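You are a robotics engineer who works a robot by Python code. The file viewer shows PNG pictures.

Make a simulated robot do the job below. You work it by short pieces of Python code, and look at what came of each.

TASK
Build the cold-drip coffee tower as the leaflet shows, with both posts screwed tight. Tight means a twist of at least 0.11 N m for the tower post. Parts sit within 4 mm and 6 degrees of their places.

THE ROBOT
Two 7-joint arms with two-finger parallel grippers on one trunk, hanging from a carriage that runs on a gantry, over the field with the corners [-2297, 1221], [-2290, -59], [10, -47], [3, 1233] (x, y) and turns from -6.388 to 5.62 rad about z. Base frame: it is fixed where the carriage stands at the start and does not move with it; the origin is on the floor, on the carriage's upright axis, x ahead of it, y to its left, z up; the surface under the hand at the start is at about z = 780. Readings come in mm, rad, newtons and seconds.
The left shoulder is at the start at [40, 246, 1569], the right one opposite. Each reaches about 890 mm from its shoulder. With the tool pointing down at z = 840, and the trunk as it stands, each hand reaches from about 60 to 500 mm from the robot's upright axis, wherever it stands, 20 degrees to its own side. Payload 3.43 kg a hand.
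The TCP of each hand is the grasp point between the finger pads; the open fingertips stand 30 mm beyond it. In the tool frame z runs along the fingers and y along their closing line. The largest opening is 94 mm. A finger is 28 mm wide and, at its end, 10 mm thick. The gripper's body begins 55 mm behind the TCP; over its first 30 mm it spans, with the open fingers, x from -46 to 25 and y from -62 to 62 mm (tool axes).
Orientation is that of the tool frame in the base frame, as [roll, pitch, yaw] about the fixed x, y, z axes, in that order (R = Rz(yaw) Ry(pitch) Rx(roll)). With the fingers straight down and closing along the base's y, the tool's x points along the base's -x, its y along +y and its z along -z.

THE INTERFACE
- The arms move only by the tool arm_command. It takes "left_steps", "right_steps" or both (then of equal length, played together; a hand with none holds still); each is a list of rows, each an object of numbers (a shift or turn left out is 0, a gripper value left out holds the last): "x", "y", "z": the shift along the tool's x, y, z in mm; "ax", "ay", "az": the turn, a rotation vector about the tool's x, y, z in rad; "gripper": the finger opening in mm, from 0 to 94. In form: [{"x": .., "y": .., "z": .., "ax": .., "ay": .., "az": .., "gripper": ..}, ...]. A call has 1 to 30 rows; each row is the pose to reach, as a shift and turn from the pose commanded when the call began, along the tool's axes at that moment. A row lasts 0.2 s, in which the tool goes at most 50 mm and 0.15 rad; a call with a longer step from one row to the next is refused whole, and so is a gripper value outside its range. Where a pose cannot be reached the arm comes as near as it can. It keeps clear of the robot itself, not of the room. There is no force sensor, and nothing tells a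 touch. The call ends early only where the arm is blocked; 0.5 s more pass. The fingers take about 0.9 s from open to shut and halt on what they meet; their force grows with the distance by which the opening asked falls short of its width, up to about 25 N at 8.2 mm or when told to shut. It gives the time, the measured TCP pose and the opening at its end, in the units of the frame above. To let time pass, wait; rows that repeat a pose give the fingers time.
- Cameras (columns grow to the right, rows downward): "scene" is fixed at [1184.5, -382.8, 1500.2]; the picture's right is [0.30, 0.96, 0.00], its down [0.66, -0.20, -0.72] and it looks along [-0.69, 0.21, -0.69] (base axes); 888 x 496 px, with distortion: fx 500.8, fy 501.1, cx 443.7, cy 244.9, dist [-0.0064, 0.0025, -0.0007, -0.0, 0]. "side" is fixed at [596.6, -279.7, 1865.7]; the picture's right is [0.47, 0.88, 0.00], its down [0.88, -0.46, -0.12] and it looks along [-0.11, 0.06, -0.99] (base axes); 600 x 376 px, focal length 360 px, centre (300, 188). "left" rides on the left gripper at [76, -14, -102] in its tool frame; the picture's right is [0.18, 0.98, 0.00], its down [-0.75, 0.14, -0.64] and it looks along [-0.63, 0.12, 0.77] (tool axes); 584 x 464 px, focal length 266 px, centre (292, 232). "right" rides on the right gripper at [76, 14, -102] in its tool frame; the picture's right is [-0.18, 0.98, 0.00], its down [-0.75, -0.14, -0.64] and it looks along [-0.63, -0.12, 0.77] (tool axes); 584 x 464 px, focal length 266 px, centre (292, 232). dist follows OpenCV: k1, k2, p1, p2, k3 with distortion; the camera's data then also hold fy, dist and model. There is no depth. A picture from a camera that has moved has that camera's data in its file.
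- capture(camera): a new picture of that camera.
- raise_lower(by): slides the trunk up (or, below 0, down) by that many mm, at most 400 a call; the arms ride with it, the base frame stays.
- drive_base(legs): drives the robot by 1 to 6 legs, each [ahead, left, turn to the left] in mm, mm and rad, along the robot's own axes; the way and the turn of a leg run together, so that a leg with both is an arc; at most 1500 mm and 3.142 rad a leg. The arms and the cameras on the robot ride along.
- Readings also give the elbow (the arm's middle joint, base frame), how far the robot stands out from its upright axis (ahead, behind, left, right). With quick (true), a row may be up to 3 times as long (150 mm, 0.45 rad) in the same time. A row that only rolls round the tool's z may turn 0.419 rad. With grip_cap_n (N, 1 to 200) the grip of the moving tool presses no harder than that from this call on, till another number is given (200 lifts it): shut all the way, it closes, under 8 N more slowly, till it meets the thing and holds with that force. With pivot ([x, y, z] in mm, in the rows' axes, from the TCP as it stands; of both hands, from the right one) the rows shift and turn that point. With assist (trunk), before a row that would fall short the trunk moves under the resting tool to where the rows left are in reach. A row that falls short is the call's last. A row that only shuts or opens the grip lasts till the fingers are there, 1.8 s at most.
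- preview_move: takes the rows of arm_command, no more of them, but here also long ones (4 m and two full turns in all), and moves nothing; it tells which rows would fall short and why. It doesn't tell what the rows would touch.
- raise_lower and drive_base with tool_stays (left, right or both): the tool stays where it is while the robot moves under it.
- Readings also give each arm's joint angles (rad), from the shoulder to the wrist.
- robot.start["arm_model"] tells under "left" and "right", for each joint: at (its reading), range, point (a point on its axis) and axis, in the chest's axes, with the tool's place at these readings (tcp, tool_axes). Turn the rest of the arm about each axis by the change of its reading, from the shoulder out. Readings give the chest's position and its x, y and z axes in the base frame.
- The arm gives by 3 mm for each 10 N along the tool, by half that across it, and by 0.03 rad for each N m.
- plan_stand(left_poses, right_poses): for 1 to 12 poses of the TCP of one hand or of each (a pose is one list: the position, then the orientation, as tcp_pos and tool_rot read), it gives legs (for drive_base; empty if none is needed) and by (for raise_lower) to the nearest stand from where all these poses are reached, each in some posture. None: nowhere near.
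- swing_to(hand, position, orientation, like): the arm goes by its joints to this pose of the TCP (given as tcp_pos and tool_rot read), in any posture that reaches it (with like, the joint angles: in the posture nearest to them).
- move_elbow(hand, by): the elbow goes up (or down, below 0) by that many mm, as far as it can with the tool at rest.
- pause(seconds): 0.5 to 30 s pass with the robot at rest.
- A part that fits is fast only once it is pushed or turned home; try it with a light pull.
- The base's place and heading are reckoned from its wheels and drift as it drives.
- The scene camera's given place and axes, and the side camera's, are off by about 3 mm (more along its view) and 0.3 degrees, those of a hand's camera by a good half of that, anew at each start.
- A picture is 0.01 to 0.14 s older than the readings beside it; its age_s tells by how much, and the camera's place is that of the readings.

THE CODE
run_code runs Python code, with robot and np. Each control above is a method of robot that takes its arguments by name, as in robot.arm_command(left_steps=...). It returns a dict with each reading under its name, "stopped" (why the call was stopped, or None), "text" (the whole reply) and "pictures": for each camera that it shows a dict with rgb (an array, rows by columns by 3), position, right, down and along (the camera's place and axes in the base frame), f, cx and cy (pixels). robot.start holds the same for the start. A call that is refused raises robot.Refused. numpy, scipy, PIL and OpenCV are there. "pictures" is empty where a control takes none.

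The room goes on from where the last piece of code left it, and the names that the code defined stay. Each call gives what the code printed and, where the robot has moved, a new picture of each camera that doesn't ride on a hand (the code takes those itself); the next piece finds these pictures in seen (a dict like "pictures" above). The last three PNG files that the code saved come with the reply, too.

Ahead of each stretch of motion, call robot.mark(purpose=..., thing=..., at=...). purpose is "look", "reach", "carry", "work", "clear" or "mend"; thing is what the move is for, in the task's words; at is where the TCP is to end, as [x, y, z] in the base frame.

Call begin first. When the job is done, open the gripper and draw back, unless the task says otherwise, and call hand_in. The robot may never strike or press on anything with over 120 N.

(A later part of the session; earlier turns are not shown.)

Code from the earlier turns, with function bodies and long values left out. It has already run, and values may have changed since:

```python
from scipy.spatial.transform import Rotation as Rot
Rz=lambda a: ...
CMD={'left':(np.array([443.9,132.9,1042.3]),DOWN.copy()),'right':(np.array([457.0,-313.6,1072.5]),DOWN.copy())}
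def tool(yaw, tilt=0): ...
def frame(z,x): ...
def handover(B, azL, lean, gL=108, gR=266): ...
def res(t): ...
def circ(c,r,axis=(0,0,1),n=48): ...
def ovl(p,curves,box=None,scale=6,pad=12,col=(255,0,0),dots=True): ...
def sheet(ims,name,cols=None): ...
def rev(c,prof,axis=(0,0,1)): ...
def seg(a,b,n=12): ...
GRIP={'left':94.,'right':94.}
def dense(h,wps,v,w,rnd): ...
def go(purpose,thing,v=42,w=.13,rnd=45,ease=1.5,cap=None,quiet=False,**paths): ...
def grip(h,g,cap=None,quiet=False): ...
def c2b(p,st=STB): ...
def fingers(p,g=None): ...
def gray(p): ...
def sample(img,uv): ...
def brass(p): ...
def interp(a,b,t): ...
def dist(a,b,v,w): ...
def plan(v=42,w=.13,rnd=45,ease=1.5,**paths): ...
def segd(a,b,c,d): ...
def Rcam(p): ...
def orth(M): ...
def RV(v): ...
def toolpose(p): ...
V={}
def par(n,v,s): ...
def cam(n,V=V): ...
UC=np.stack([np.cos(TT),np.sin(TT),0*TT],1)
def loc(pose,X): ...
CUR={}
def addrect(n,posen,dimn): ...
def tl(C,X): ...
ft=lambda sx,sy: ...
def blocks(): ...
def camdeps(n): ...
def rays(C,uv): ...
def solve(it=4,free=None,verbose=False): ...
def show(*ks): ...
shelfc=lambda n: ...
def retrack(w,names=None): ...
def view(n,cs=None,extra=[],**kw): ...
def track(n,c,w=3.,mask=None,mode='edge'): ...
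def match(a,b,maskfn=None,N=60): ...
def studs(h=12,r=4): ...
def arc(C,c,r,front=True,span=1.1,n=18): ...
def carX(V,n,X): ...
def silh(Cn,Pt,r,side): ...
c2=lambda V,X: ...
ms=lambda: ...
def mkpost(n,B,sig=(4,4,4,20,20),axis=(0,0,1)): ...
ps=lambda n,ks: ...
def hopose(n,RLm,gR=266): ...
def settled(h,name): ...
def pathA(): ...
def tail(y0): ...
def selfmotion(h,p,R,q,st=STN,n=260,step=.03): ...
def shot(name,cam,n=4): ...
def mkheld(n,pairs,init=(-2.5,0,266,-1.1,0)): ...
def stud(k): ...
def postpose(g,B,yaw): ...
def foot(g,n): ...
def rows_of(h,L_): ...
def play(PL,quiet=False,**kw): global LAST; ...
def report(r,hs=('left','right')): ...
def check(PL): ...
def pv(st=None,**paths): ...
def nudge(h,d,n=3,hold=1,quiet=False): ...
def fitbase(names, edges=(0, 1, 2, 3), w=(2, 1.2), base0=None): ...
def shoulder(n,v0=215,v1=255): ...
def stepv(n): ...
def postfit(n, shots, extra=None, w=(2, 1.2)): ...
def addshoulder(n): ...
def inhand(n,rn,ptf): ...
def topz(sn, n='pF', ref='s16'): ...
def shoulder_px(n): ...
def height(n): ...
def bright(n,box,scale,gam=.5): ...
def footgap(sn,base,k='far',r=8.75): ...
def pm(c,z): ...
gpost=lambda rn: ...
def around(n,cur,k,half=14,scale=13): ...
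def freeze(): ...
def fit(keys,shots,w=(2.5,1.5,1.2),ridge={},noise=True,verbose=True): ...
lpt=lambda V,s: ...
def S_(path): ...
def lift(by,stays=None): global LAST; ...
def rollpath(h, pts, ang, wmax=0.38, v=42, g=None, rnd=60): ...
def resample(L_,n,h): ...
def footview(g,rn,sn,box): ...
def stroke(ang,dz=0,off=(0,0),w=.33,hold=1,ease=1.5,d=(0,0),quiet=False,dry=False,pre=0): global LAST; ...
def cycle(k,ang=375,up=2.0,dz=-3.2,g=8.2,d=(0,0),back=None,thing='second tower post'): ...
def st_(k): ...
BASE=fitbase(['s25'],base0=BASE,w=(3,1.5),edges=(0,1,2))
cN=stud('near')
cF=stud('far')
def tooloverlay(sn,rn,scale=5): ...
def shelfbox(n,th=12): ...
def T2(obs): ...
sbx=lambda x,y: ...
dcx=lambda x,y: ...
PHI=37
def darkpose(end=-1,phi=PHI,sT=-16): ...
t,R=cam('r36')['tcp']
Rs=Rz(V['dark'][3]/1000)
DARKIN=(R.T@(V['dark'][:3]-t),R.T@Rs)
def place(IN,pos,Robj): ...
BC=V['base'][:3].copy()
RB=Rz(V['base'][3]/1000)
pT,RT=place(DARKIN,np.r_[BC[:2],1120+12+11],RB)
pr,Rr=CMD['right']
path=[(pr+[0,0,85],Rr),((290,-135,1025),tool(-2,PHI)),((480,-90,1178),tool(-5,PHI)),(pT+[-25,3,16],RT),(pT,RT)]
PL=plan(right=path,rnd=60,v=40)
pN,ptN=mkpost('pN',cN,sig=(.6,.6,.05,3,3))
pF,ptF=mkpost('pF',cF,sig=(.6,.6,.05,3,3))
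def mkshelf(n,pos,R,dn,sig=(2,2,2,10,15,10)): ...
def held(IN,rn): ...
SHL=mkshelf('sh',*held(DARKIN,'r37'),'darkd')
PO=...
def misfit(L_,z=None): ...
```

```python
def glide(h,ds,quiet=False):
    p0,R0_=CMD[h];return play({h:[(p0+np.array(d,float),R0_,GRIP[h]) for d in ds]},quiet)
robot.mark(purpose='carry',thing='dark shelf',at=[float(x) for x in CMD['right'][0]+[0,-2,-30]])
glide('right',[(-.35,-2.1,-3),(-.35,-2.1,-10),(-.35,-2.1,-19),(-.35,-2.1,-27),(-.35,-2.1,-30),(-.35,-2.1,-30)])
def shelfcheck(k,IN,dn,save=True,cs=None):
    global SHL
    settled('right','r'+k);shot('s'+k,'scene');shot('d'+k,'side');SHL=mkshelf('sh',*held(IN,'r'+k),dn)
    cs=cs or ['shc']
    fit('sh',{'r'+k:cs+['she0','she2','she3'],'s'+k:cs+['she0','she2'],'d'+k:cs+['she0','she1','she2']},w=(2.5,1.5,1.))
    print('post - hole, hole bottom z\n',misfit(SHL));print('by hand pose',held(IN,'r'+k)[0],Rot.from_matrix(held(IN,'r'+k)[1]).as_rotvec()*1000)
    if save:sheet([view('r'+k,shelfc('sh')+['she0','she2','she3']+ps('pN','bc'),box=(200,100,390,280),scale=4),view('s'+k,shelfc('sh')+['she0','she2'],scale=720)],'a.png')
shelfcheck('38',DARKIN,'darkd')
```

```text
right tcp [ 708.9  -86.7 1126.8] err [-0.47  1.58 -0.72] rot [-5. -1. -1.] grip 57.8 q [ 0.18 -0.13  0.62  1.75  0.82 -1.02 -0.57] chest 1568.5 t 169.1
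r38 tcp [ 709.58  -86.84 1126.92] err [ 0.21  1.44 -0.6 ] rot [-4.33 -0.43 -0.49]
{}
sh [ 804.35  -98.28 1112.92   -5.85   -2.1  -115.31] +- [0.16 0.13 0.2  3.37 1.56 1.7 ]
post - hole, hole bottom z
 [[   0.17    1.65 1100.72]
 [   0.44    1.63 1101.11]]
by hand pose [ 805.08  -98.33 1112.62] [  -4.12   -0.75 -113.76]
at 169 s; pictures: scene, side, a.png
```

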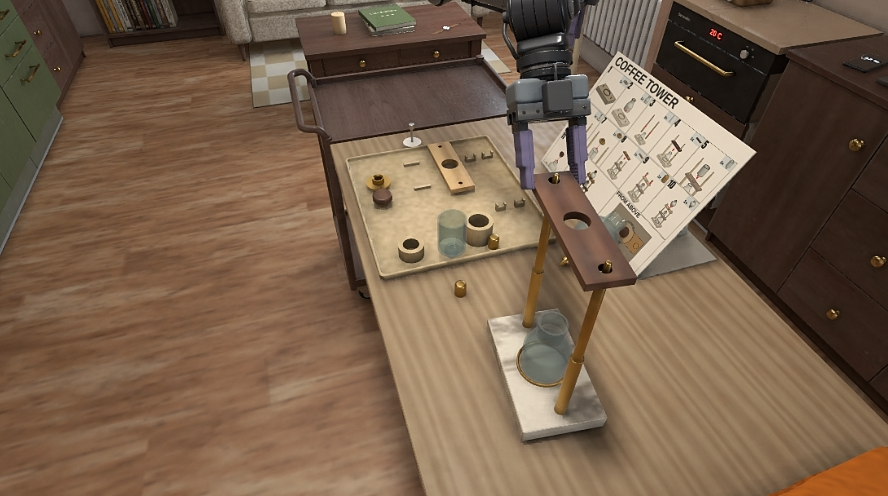

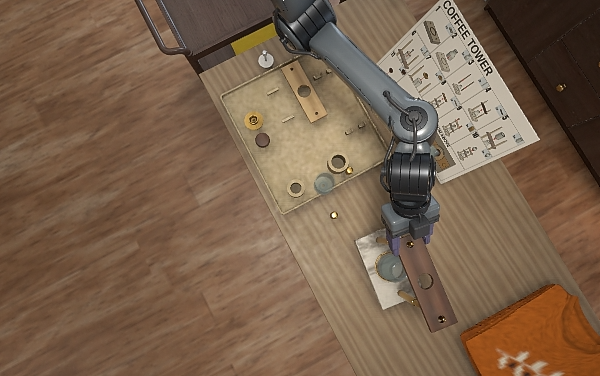

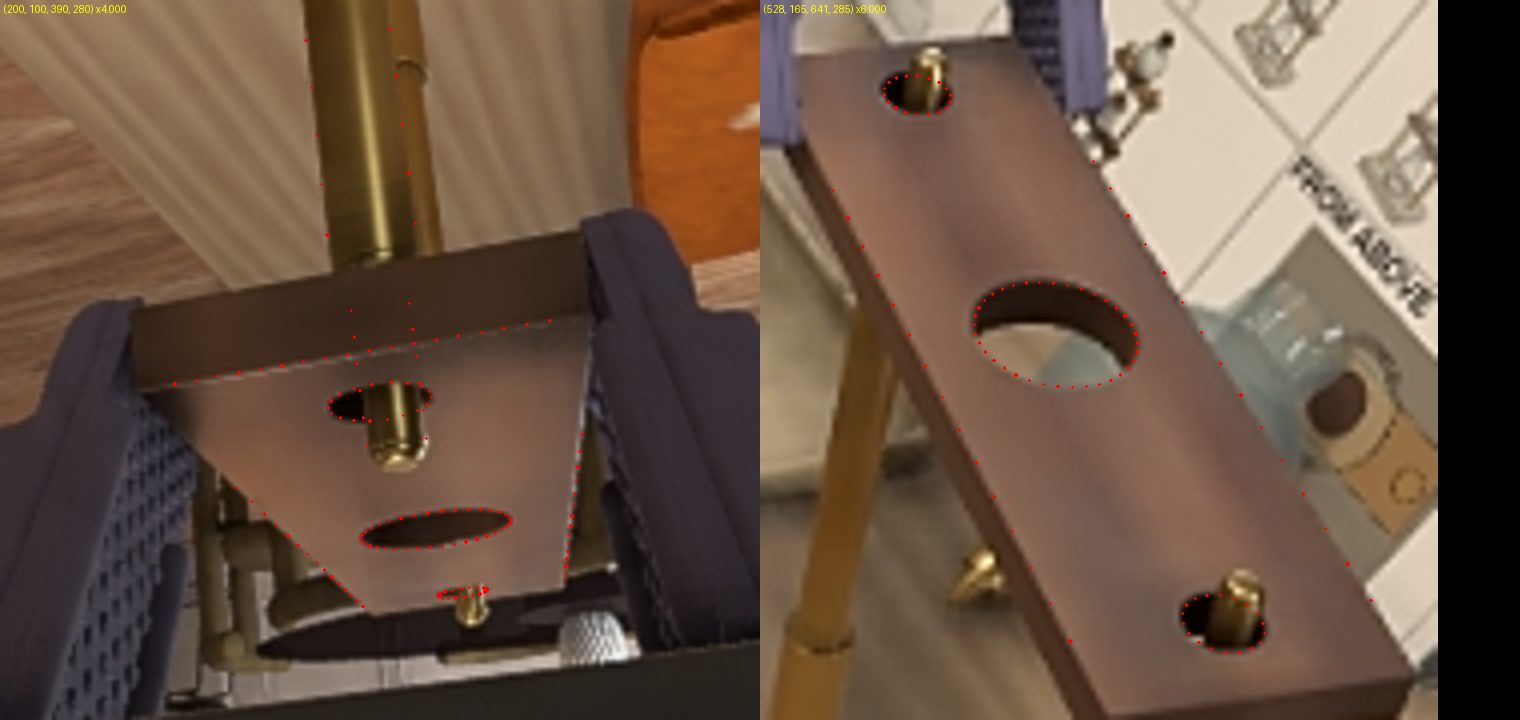

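```python
robot.mark(purpose='carry',thing='dark shelf',at=[float(x) for x in CMD['right'][0]+[0,1.5,-28]])
glide('right',[(.1,1.4,-1.5),(.1,1.4,-5),(.1,1.4,-10),(.1,1.4,-16),(.1,1.4,-23),(.1,1.4,-28),(.1,1.4,-28)])
shelfcheck('39',DARKIN,'darkd');print(fitbase(['s39'],base0=BASE,edges=(0,1,2)))
```

```text
right tcp [ 709.3  -85.3 1098.5] err [-0.17  1.58 -1.02] rot [-4.  2. -3.] grip 57.8 q [ 0.18 -0.16  0.68  1.68  0.69 -0.95 -0.49] chest 1568.5 t 170.6
r39 tcp [ 709.28  -85.16 1098.31] err [-0.19  1.72 -1.21] rot [-3.83  1.35 -1.84]
{}
sh [ 804.1   -96.74 1083.86   -5.75   -1.2  -116.85] +- [0.16 0.13 0.21 3.35 1.57 1.72]
post - hole, hole bottom z
 [[   0.44   -0.02 1071.73]
 [   0.69    0.23 1071.98]]
by hand pose [ 804.63  -96.77 1083.59] [  -3.77    1.1  -115.03]
[ 805.23  -96.62  808.73 -114.55]
at 171 s; pictures: scene, side, a.png
```

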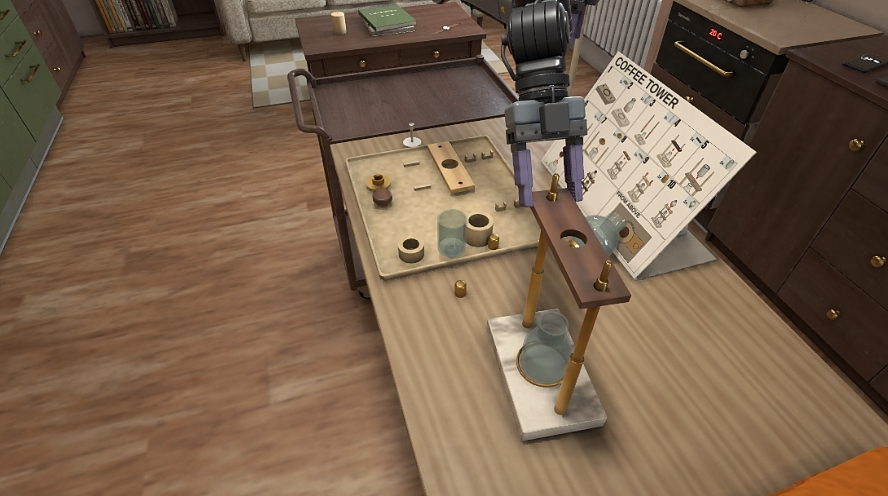

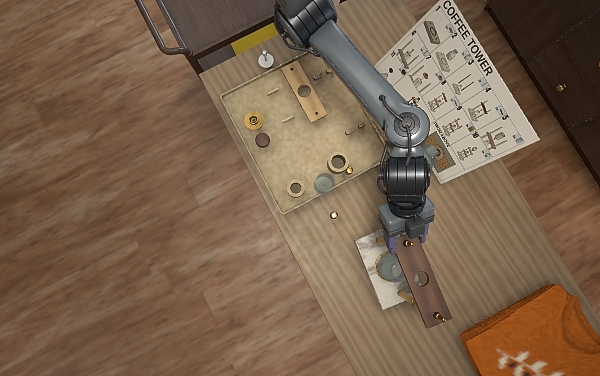

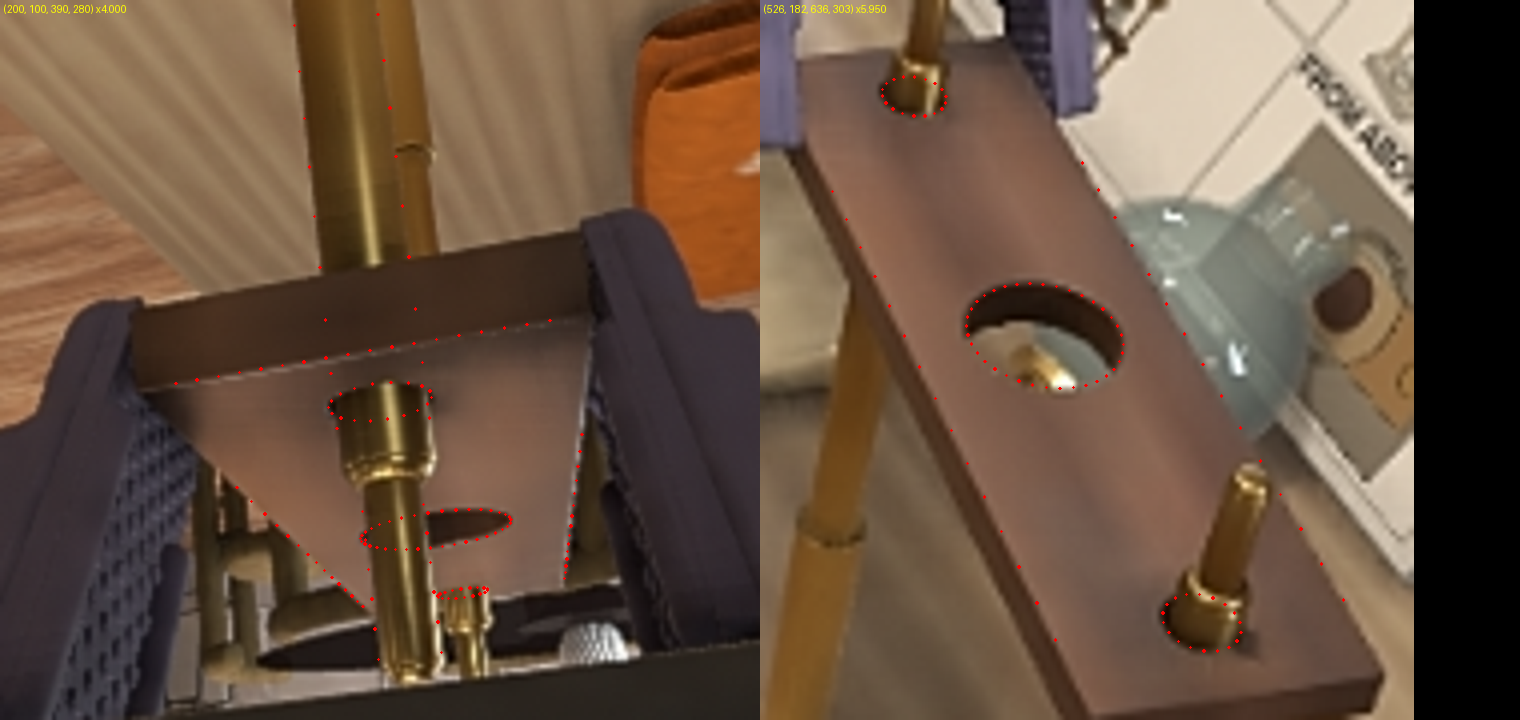

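```python
robot.mark(purpose='carry',thing='dark shelf',at=[float(x) for x in CMD['right'][0]+[0,0,-129]])
glide('right',[(.15,0,z) for z in(-6,-20,-38,-56,-74,-90,-102,-108)])
shelfcheck('40',DARKIN,'darkd',save=False);print(fitbase(['s40'],base0=BASE,edges=(0,1,2)))
```

```text
right tcp [709.1 -87.2 991. ] err [-0.52 -0.32 -0.52] rot [-2. -0.  2.] grip 57.8 q [ 0.2  -0.16  0.82  1.38  0.4  -0.69 -0.28] chest 1568.5 t 172.5
r40 tcp [709.51 -86.6  990.96] err [-0.11  0.28 -0.56] rot [-1.94 -0.84  1.12]
{}
sh [ 804.79  -97.22  976.79   -5.78   -3.69 -113.75] +- [0.17 0.14 0.25 3.53 1.64 1.79]
post - hole, hole bottom z
 [[ -0.12   0.66 964.47]
 [ -0.06   0.54 965.11]]
by hand pose [805.01 -97.29 976.61] [  -1.78   -1.   -111.8 ]
[ 804.36  -96.62  808.73 -109.54]
at 173 s; pictures: scene, side
```

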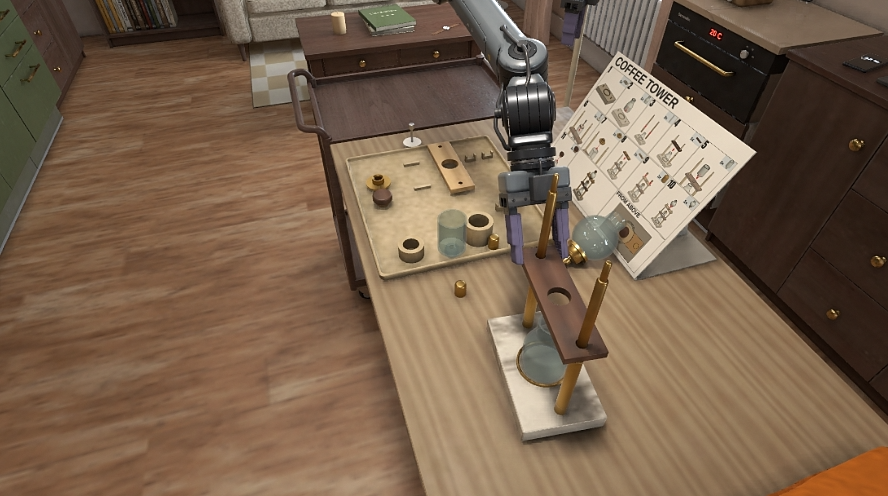

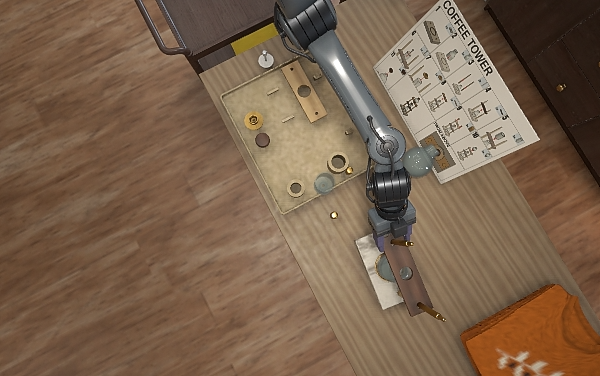

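```python
robot.mark(purpose='carry',thing='dark shelf',at=[float(x) for x in CMD['right'][0]+[0,0,-21]])
glide('right',[(0,.4,z) for z in(-5,-12,-18,-21,-21)])
shelfcheck('41',DARKIN,'darkd',save=False)
robot.mark(purpose='clear',thing='dark shelf',at=[float(x) for x in CMD['right'][0]])
grip('right',76)
settled('right','r42');shot('s42','scene');shot('d42','side')
fit('sh',{'r42':['shc','she0','she2','she3'],'s42':['shc','she0','she2'],'d42':['shc','she0','she1','she2']},w=(2.5,1.5,1.))
sheet([view('r42',shelfc('sh')+['she0','she2','she3'],box=(190,60,400,280),scale=3),view('s42',shelfc('sh')+['she0','she2'],scale=660)],'a.png')
```

```text
right tcp [708.9 -85.1 971.6] err [-0.72  1.38  1.08] rot [-2. -2. -0.] grip 57.8 q [ 0.21 -0.15  0.83  1.3   0.37 -0.63 -0.26] chest 1568.7 t 173.6
r41 tcp [709.17 -84.92 971.25] err [-0.45  1.56  0.73] rot [-2.48 -3.   -0.76]
{}
sh [ 804.32  -96.18  956.99   -6.07   -4.97 -114.25] +- [0.19 0.14 0.26 3.57 1.63 1.88]
post - hole, hole bottom z
 [[  0.35  -0.43 944.57]
 [  0.4   -0.45 945.42]]
by hand pose [804.67 -96.15 956.84] [  -2.22   -3.03 -113.98]
right tcp [708.8 -84.3 969.5] err [-0.82  2.18 -1.02] rot [ 0.  5. -1.] grip 75.6 q [ 0.21 -0.14  0.83  1.29  0.37 -0.64 -0.25] chest 1568.5 t 174.4
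r42 tcp [709.37 -84.69 969.62] err [-0.25  1.78 -0.9 ] rot [-0.39  5.38 -0.97]
{}
sh [ 804.93  -96.3   957.01   -0.47   -2.25 -113.13] +- [0.18 0.14 0.26 3.61 1.63 1.92]
at 174 s; pictures: scene, side, a.png
```

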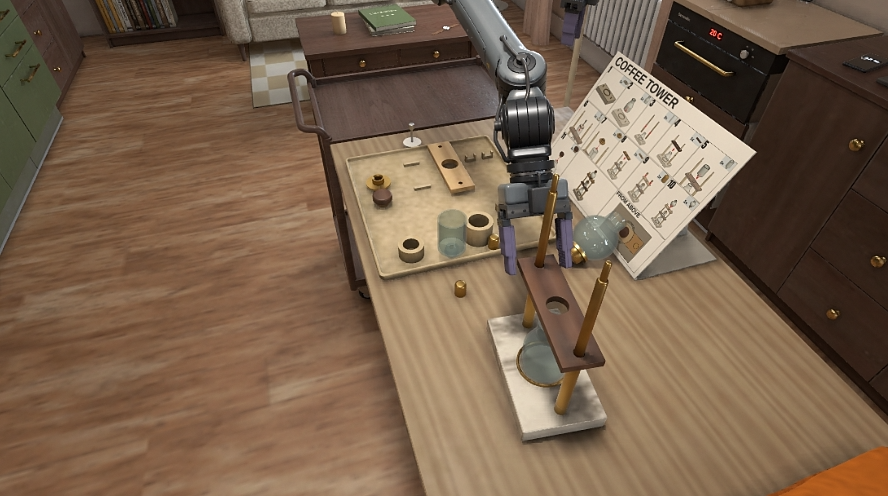

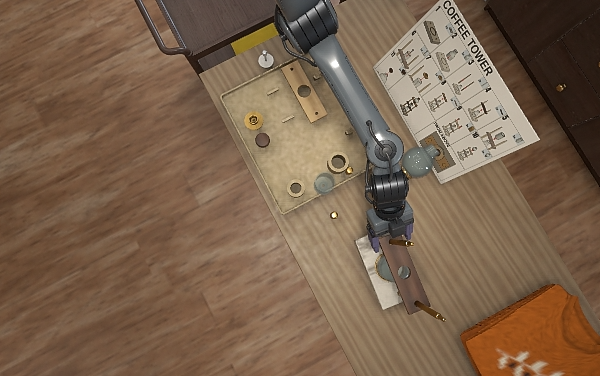

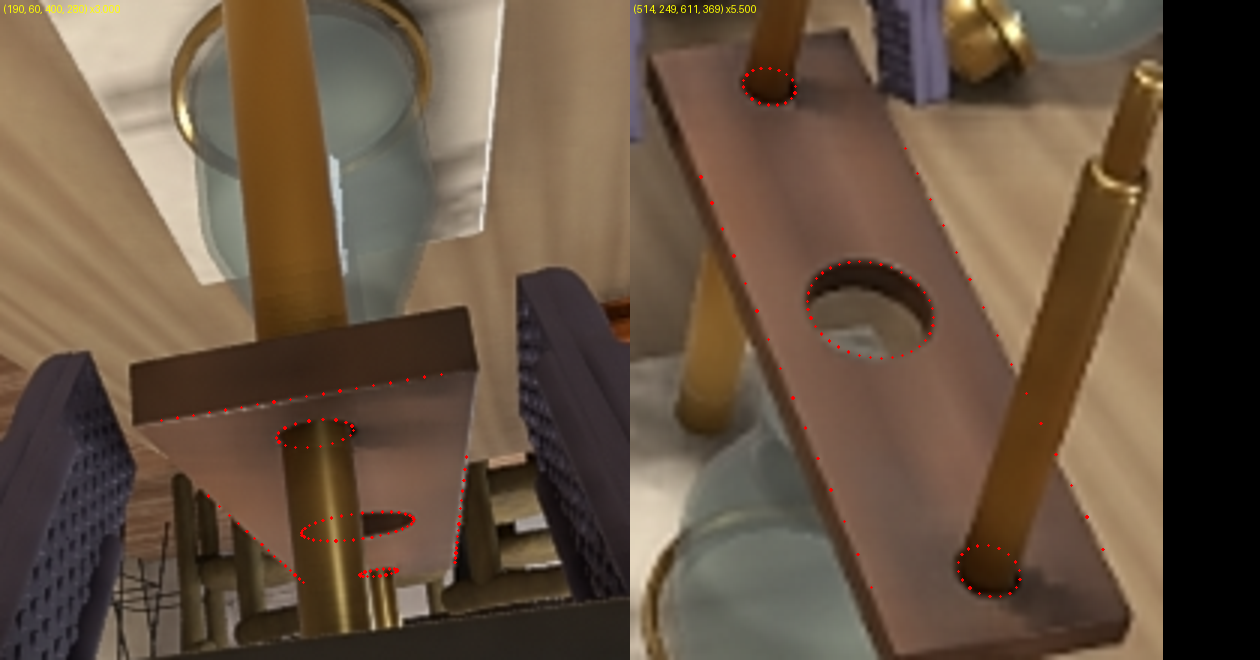

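```python
HOLE=V['sh'][:3].copy()
par('cyl',[510,-156,888,28.2],[5,5,4,2])
CUR['cylrim']=(lambda V,C:UC*V['cyl'][3]+V['cyl'][:3],['cyl'])
for s in(-1,1):CUR[f'cyls{s}']=(lambda V,C,s=s:silh(C,seg(V['cyl'][:3]+[0,0,-68],V['cyl'][:3]+[0,0,-6],10),V['cyl'][3],s),['cyl'])
CUR['cylfar']=(lambda V,C:arc(C,V['cyl'][:3],V['cyl'][3],front=False,span=1.2,n=14),['cyl'])
cy=['cyls1','cyls-1','cylfar']
fit('cyl',{'right0':cy,'s26':cy,'r34':cy[:2],'r14':cy,'r13':cy})
cm=lambda c:rev(c,[(0,28.2),(-76,28.2),(-76,15),(-92,15),(-102,8)])
c0=V['cyl'][:3]
sheet([ovl(cam(n),cm(c0),scale=480,pad=6) for n in('right0','s26','r34','r1')],'a.png')
```

```text
{'s26:cylfar': (14, 0.47), 'r13:cylfar': (8, 0.71)}
cyl [ 509.23 -154.43  885.07   27.73] +- [0.34 0.17 0.38 0.06]
at 174 s; pictures: a.png
```

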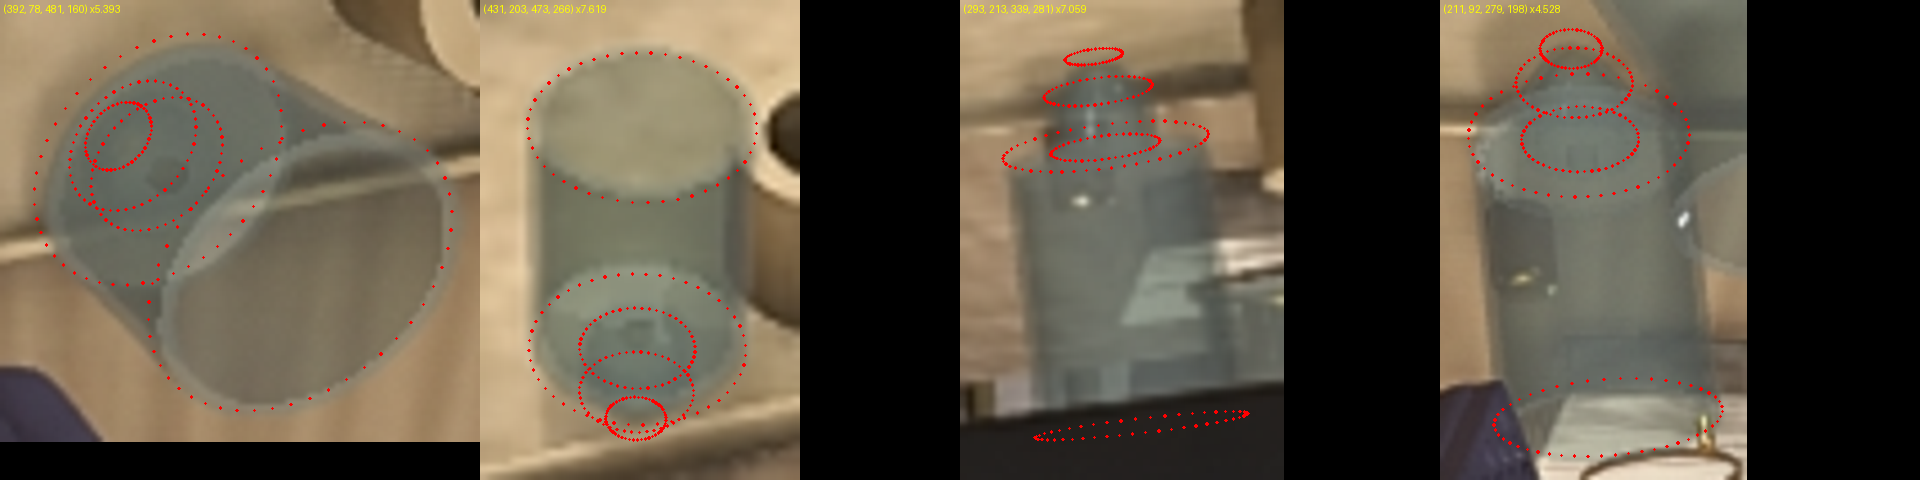

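```python
pr,Rr=CMD['right'];Rcy=tool(30)
path=[(pr-Rr[:,2]*65,Rr),((570,-130,990),tool(15,12),76),((509.5,-155.5,938),Rcy)]
go('reach','glass cylinder',right=path,rnd=50)
settled('right','r43')
fit('cyl',{'right0':cy,'s26':cy,'r34':cy[:2],'r14':cy,'r43':['cylrim']},w=(2,1.2))
ovl(cam('r43'),rev(V['cyl'][:3],[(0,27.7),(-72.5,27.7),(-72.5,14),(-100,8)]),box=(190,40,400,280),scale=3).save('a.png')
```

```text
right tcp [ 506.3 -157.9  936.9] err [-3.2 -2.4 -1.1] rot [-5.  3. -1.] grip 75.6 q [-0.17 -0.2   0.78  1.62  0.09 -1.36 -0.56] chest 1569.4 t 176.9
r43 unsettled reading [0.93 1.38 2.3 ]
r43 tcp [ 507.23 -156.52  939.2 ] err [-2.27 -1.02  1.2 ] rot [-3.54  2.8   0.36]
{'right0:cylfar': (13, 0.48), 's26:cyls-1': (7, 0.41), 's26:cylfar': (14, 0.42), 'r43:cylrim': (26, 0.42)}
cyl [ 509.16 -154.61  885.37   27.62] +- [0.26 0.16 0.33 0.06]
at 177 s; pictures: scene, side, a.png
```

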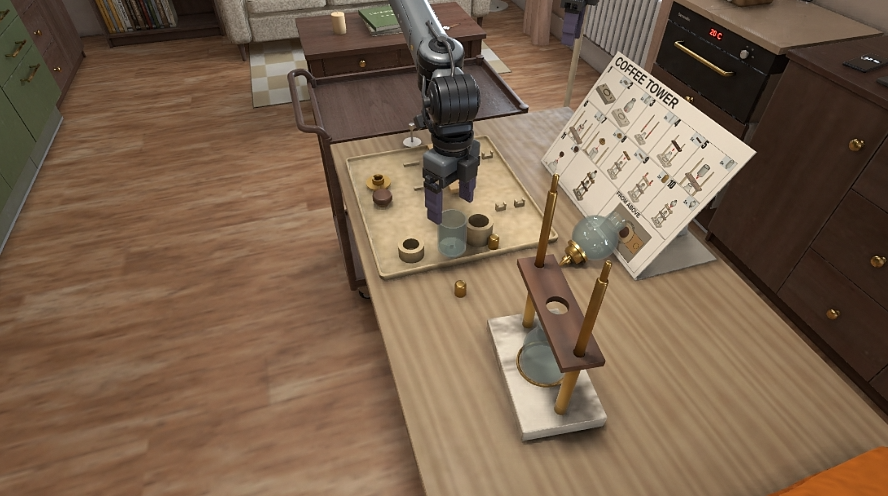

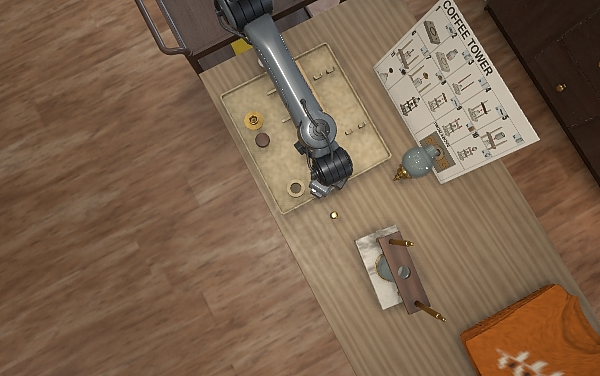

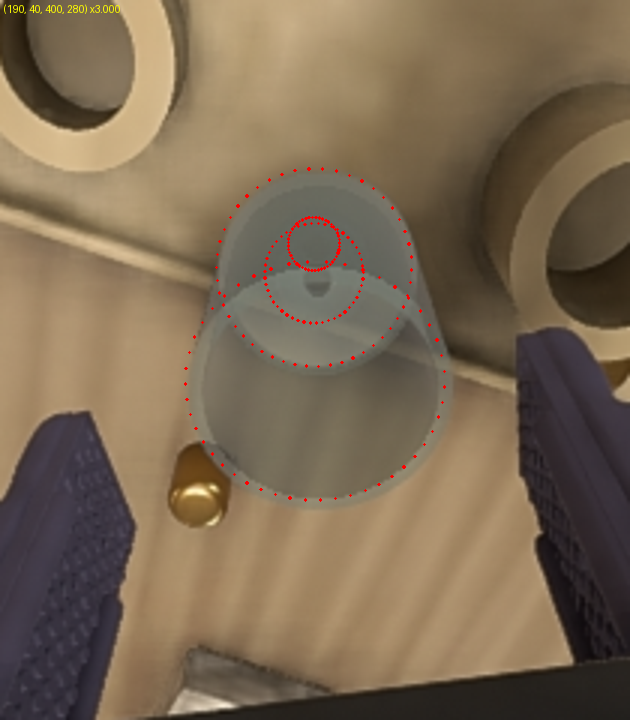

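```python
par('cyl',[510,-153,886.5,28,25],[3,3,1,.3,.5])
CUR['cylin']=(lambda V,C:UC*V['cyl'][4]+V['cyl'][:3],['cyl'])
fit('cyl',{'r43':['cylrim','cylin']},w=(1.5,1.),noise=False)
t,R=cam('r43')['tcp'];d=V['cyl'][:3]+[0,0,-3]-t;print(d)
a0=ovl(cam('r43'),rev(V['cyl'][:3],[(0,28),(0,25),(-72.5,28),(-72.5,14)]),box=(220,60,380,230),scale=3.5)
dd=d-[.7,.5,0]
go('reach','glass cylinder',v=22,right=[(CMD['right'][0]+dd*[1,1,.4],Rcy),(CMD['right'][0]+dd,Rcy)])
settled('right','r44');fit('cyl',{'r44':['cylrim','cylin']},w=(3,1.5,1.),noise=False)
t,R=cam('r44')['tcp'];print('rim in tool frame',R.T@(V['cyl'][:3]-t))
sheet([a0,ovl(cam('r44'),rev(V['cyl'][:3],[(0,28),(0,25),(-72.5,28),(-72.5,14)]),box=(170,60,420,290),scale=2.6)],'a.png')
```

```text
{}
cyl [ 509.7  -153.2   887.06   28.22   25.2 ] +- [0.41 0.17 0.82 0.16 0.16]
[  2.53   3.37 -55.45]
right tcp [ 509.1 -151.7  883.4] err [-2.23  0.93  0.85] rot [-5.  3. -1.] grip 75.6 q [-0.12 -0.15  0.79  1.4   0.07 -1.21 -0.54] chest 1569.4 t 178.2
r44 tcp [ 509.88 -151.23  883.09] err [-1.45  1.4   0.54] rot [-4.16  2.84 -0.6 ]
{}
cyl [ 510.55 -153.03  887.1    28.15   25.07] +- [0.5  0.17 0.68 0.2  0.18]
rim in tool frame [ 0.33 -1.91 -4.  ]
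at 178 s; pictures: scene, side, a.png
```

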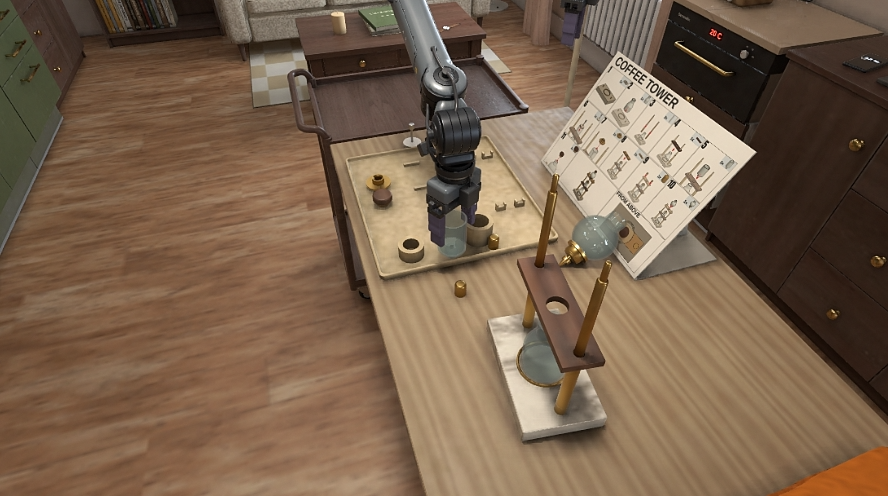

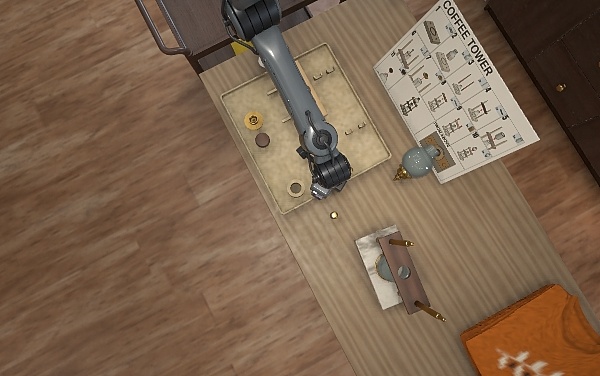

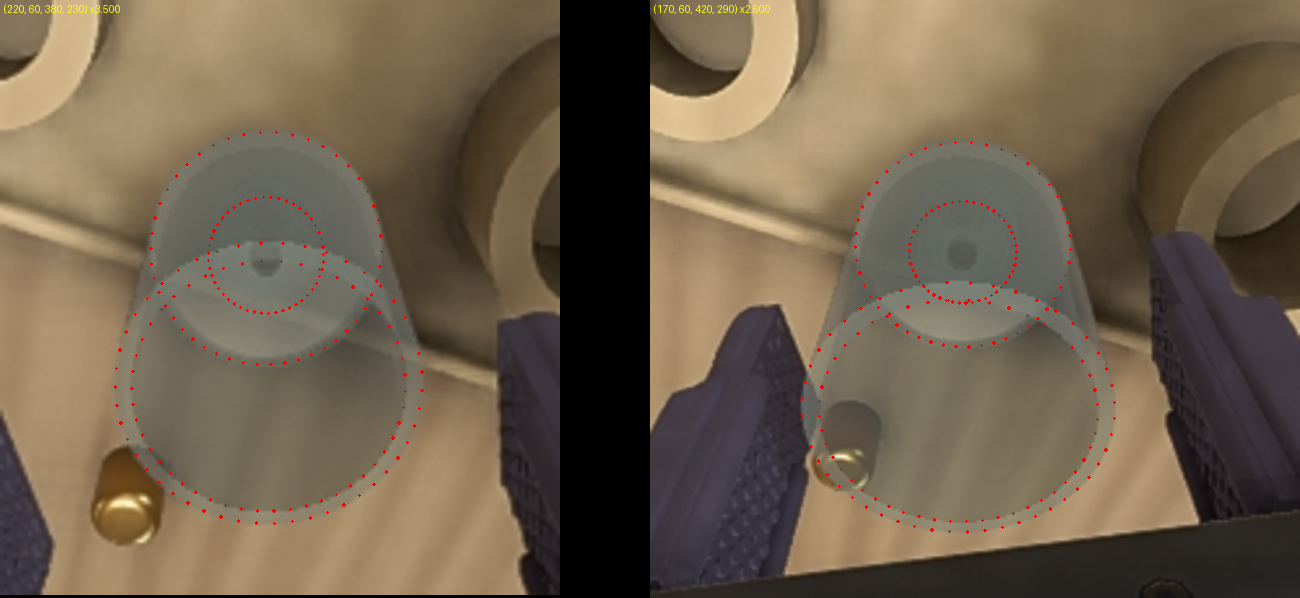

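```python
robot.mark(purpose='reach',thing='glass cylinder',at=[float(x) for x in CMD['right'][0]])
grip('right',0);settled('right','r45')
par('cyl',V['cyl'],[2,2,.5,.1,.1]);CUR['cylbot']=(lambda V,C:arc(C,V['cyl'][:3]+[0,0,-72.5],28.1,span=1.1,n=14),['cyl'])
fit('cyl',{'r45':['cylrim','cylin']},w=(3,1.5,1.),noise=False)
t,R=cam('r45')['tcp'];CYLIN=(R.T@(V['cyl'][:3]-t),R.T);print(CYLIN[0])
pT,RT=place(CYLIN,HOLE+[0,0,101+8],np.eye(3));pr,Rr=CMD['right']
path=[(pr+[0,0,90],Rr),((640,-185,1060),RT),((790,-195,1078),RT),(pT+[0,0,12],RT),(pT,RT)]
PL=plan(right=path,rnd=55,v=38);print(check(PL))
robot.mark(purpose='carry',thing='glass cylinder',at=[float(x) for x in pT]);play(PL)
settled('right','r46');shot('s46','scene');shot('d46','side')
c,Rc_=held(CYLIN,'r46');print('rim',c,'tip-hole',c+Rc_@[0,0,-101]-HOLE)
cmod=lambda c,Rc_:rev(c,[(0,28.1),(-72.5,28.1),(-72.5,14),(-90,14),(-101,8)],Rc_[:,2])
sheet([ovl(cam('r46'),cmod(c,Rc_)+[circ(HOLE,15.9)],box=(200,60,390,280),scale=3.2),ovl(cam('s46'),cmod(c,Rc_)+[circ(HOLE,15.9)],scale=700)],'a.png')
```

```text
right tcp [ 508.5 -152.1  884.2] err [-2.83  0.53  1.65] rot [-5.  0.  1.] grip 55.6 q [-0.12 -0.16  0.79  1.4   0.08 -1.21 -0.54] chest 1569.4 t 179.8
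r45 unsettled reading [ 1.8  -0.04 -2.36]
r45 tcp [ 510.3  -152.14  881.84] err [-1.03  0.5  -0.71] rot [-5.09  1.74 -1.75]
{}
cyl [ 509.53 -152.26  885.74   28.04   24.99] +- [0.22 0.09 0.27 0.08 0.07]
[ 0.75  0.26 -3.89]
(15, 'every row is in reach')
right tcp [ 806.8  -95.7 1060.6] err [ 1.1   0.47 -1.52] rot [-1.  3. -0.] grip 55.6 q [ 0.56  0.43  0.59  0.76  0.08 -1.45 -0.46] chest 1569.4 t 183.3
r46 tcp [ 807.01  -96.03 1060.95] err [ 1.3   0.14 -1.16] rot [-1.08  2.85 -0.26]
rim [ 806.25  -96.16 1064.85] tip-hole [1.03 0.03 6.84]
at 183 s; pictures: scene, side, a.png
```

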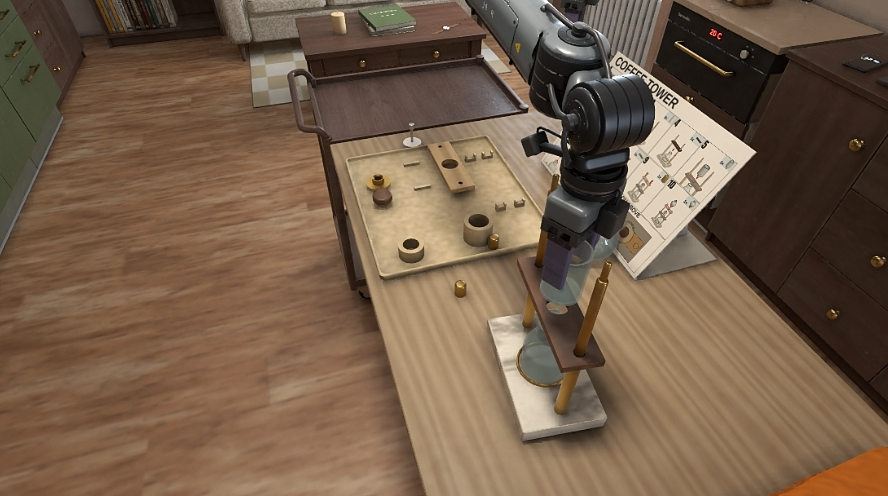

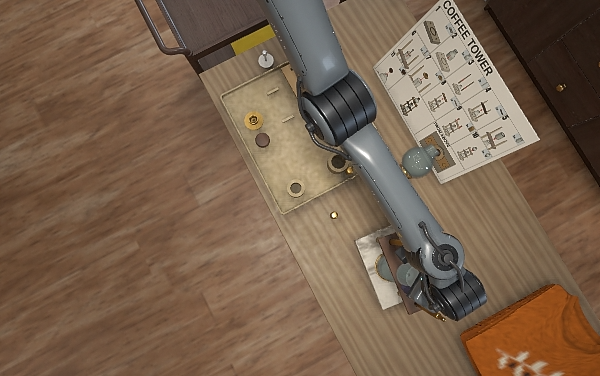

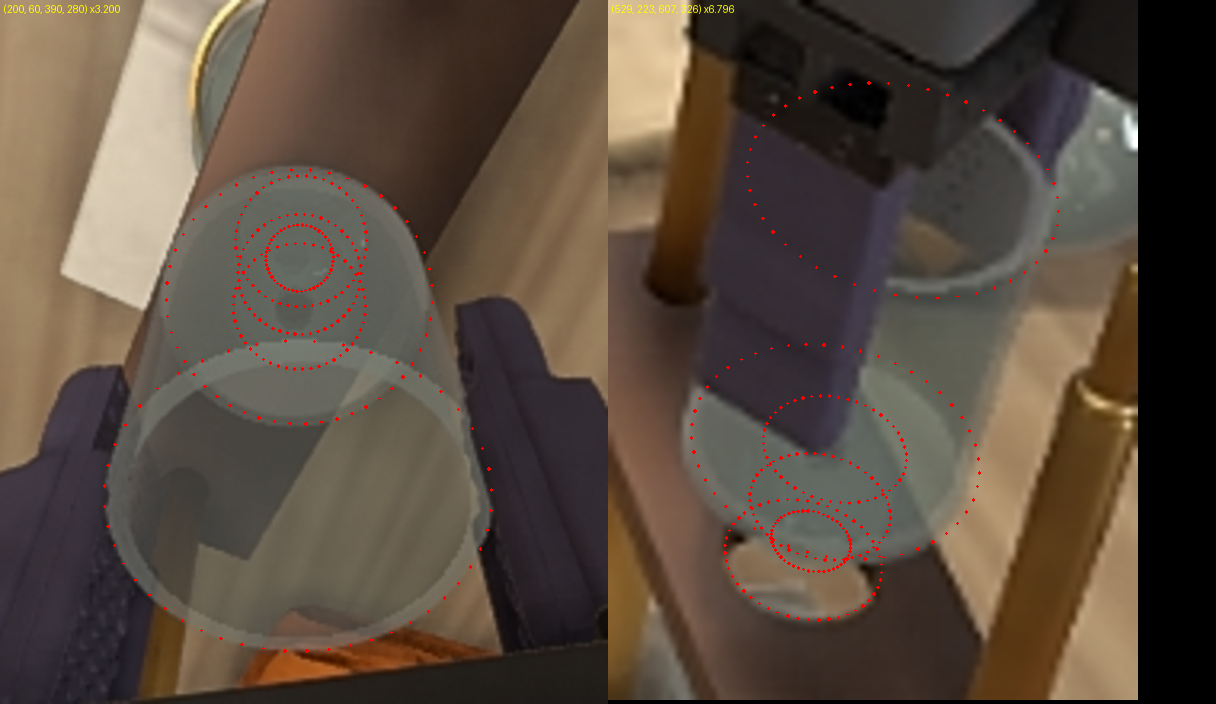

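```python
import inspect
p0,R0=CMD['right']
robot.mark(purpose='carry',thing='glass cylinder',at=[float(x) for x in p0+[-0.5,0.2,-35.3]])
glide('right',[(-0.4,0.2,-4),(-0.5,0.2,-10),(-0.5,0.2,-17),(-0.5,0.2,-24),(-0.5,0.2,-30),(-0.5,0.2,-33.5),(-0.5,0.2,-35.3)])
t,R=settled('right','r47');shot('s47','scene');shot('d47','side')
c,Rc_=held(CYLIN,'r47');print('rim',c,Rc_[:,2])
print('base',fitbase(['s47'],base0=BASE,edges=(0,1,2)),BASE)
sheet([ovl(cam('r47'),cmod(c,Rc_)+[circ(HOLE,15.9)],box=(180,100,420,330),scale=3.5),ovl(cam('s47'),cmod(c,Rc_)+[circ(HOLE,15.9)],scale=800,pad=30)],'a.png')
```

```text
right tcp [ 804.7  -95.6 1028.5] err [-0.5   0.37  1.68] rot [-2.  5. -0.] grip 55.6 q [ 0.6   0.45  0.58  0.59  0.06 -1.33 -0.45] chest 1569.5 t 184.8
r47 tcp [ 805.79  -95.73 1028.68] err [0.59 0.25 1.86] rot [-1.07  5.   -0.1 ]
rim [ 805.04  -95.85 1032.58] [0.01 0.   1.  ]
base [ 804.51  -96.57  808.73 -109.73] [ 804.86  -96.58  808.73 -112.84]
at 185 s; pictures: scene, side, a.png
```

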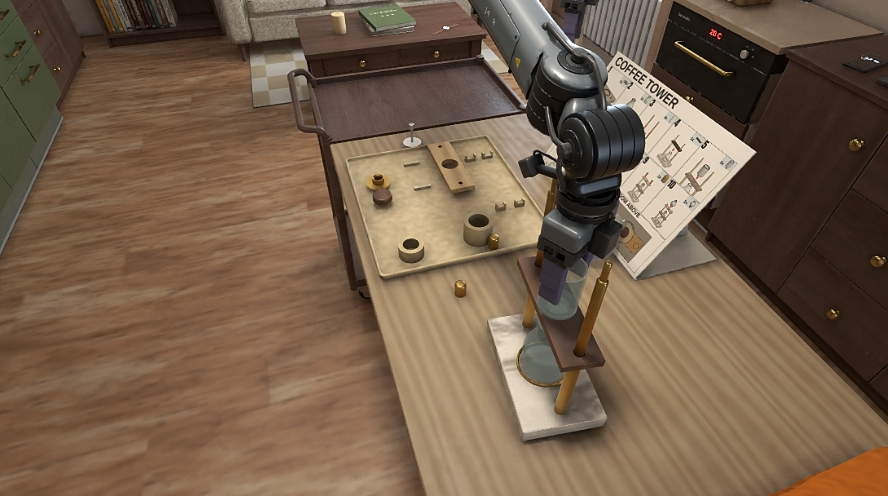

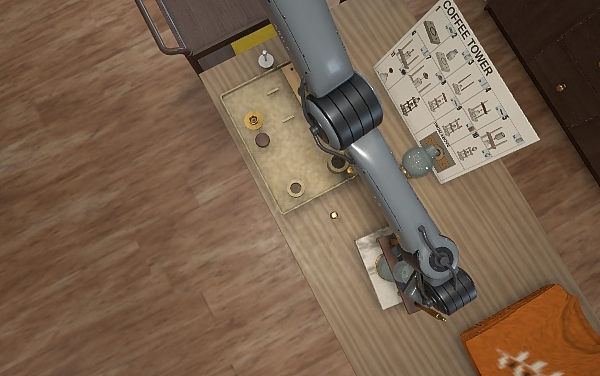

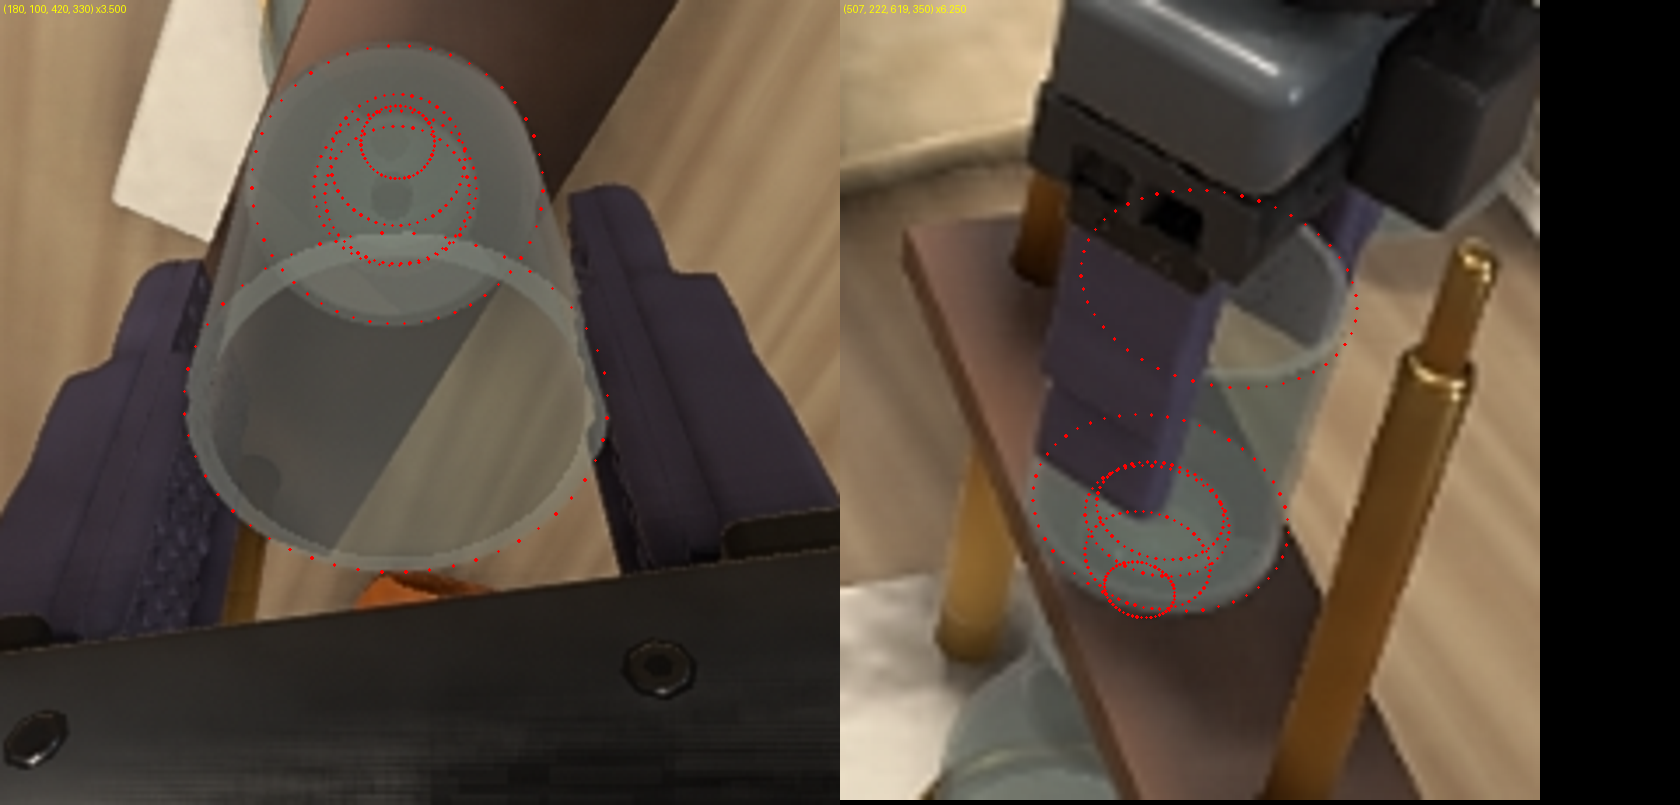

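```python
p0,R0=CMD['right']
robot.mark(purpose='work',thing='glass cylinder',at=[float(x) for x in p0+[0,0,-3]])
glide('right',[(0,0,-1.5),(0,0,-3)])
t,R=settled('right','r48');shot('s48','scene')
c,Rc_=held(CYLIN,'r48');print('rim',c,Rc_[:,2])
print('base',fitbase(['s48'],base0=BASE,edges=(0,1,2)),BASE)
sheet([ovl(cam('r48'),cmod(c,Rc_)+[circ(HOLE,15.9)],box=(180,100,420,330),scale=3.5),ovl(cam('s48'),cmod(c,Rc_)[:2],scale=800,pad=30)],'a.png')
```

```text
right tcp [ 806.5  -95.5 1028.6] err [1.3  0.47 4.78] rot [-2.  5. -0.] grip 55.6 q [ 0.61  0.46  0.58  0.56  0.06 -1.32 -0.45] chest 1569.6 t 185.4
r48 tcp [ 806.68  -96.01 1028.85] err [ 1.48 -0.04  5.03] rot [-1.47  4.3  -0.49]
rim [ 805.93  -96.13 1032.75] [0. 0. 1.]
base [ 804.53  -96.55  808.73 -109.96] [ 804.86  -96.58  808.73 -112.84]
at 185 s; pictures: scene, side, a.png
```

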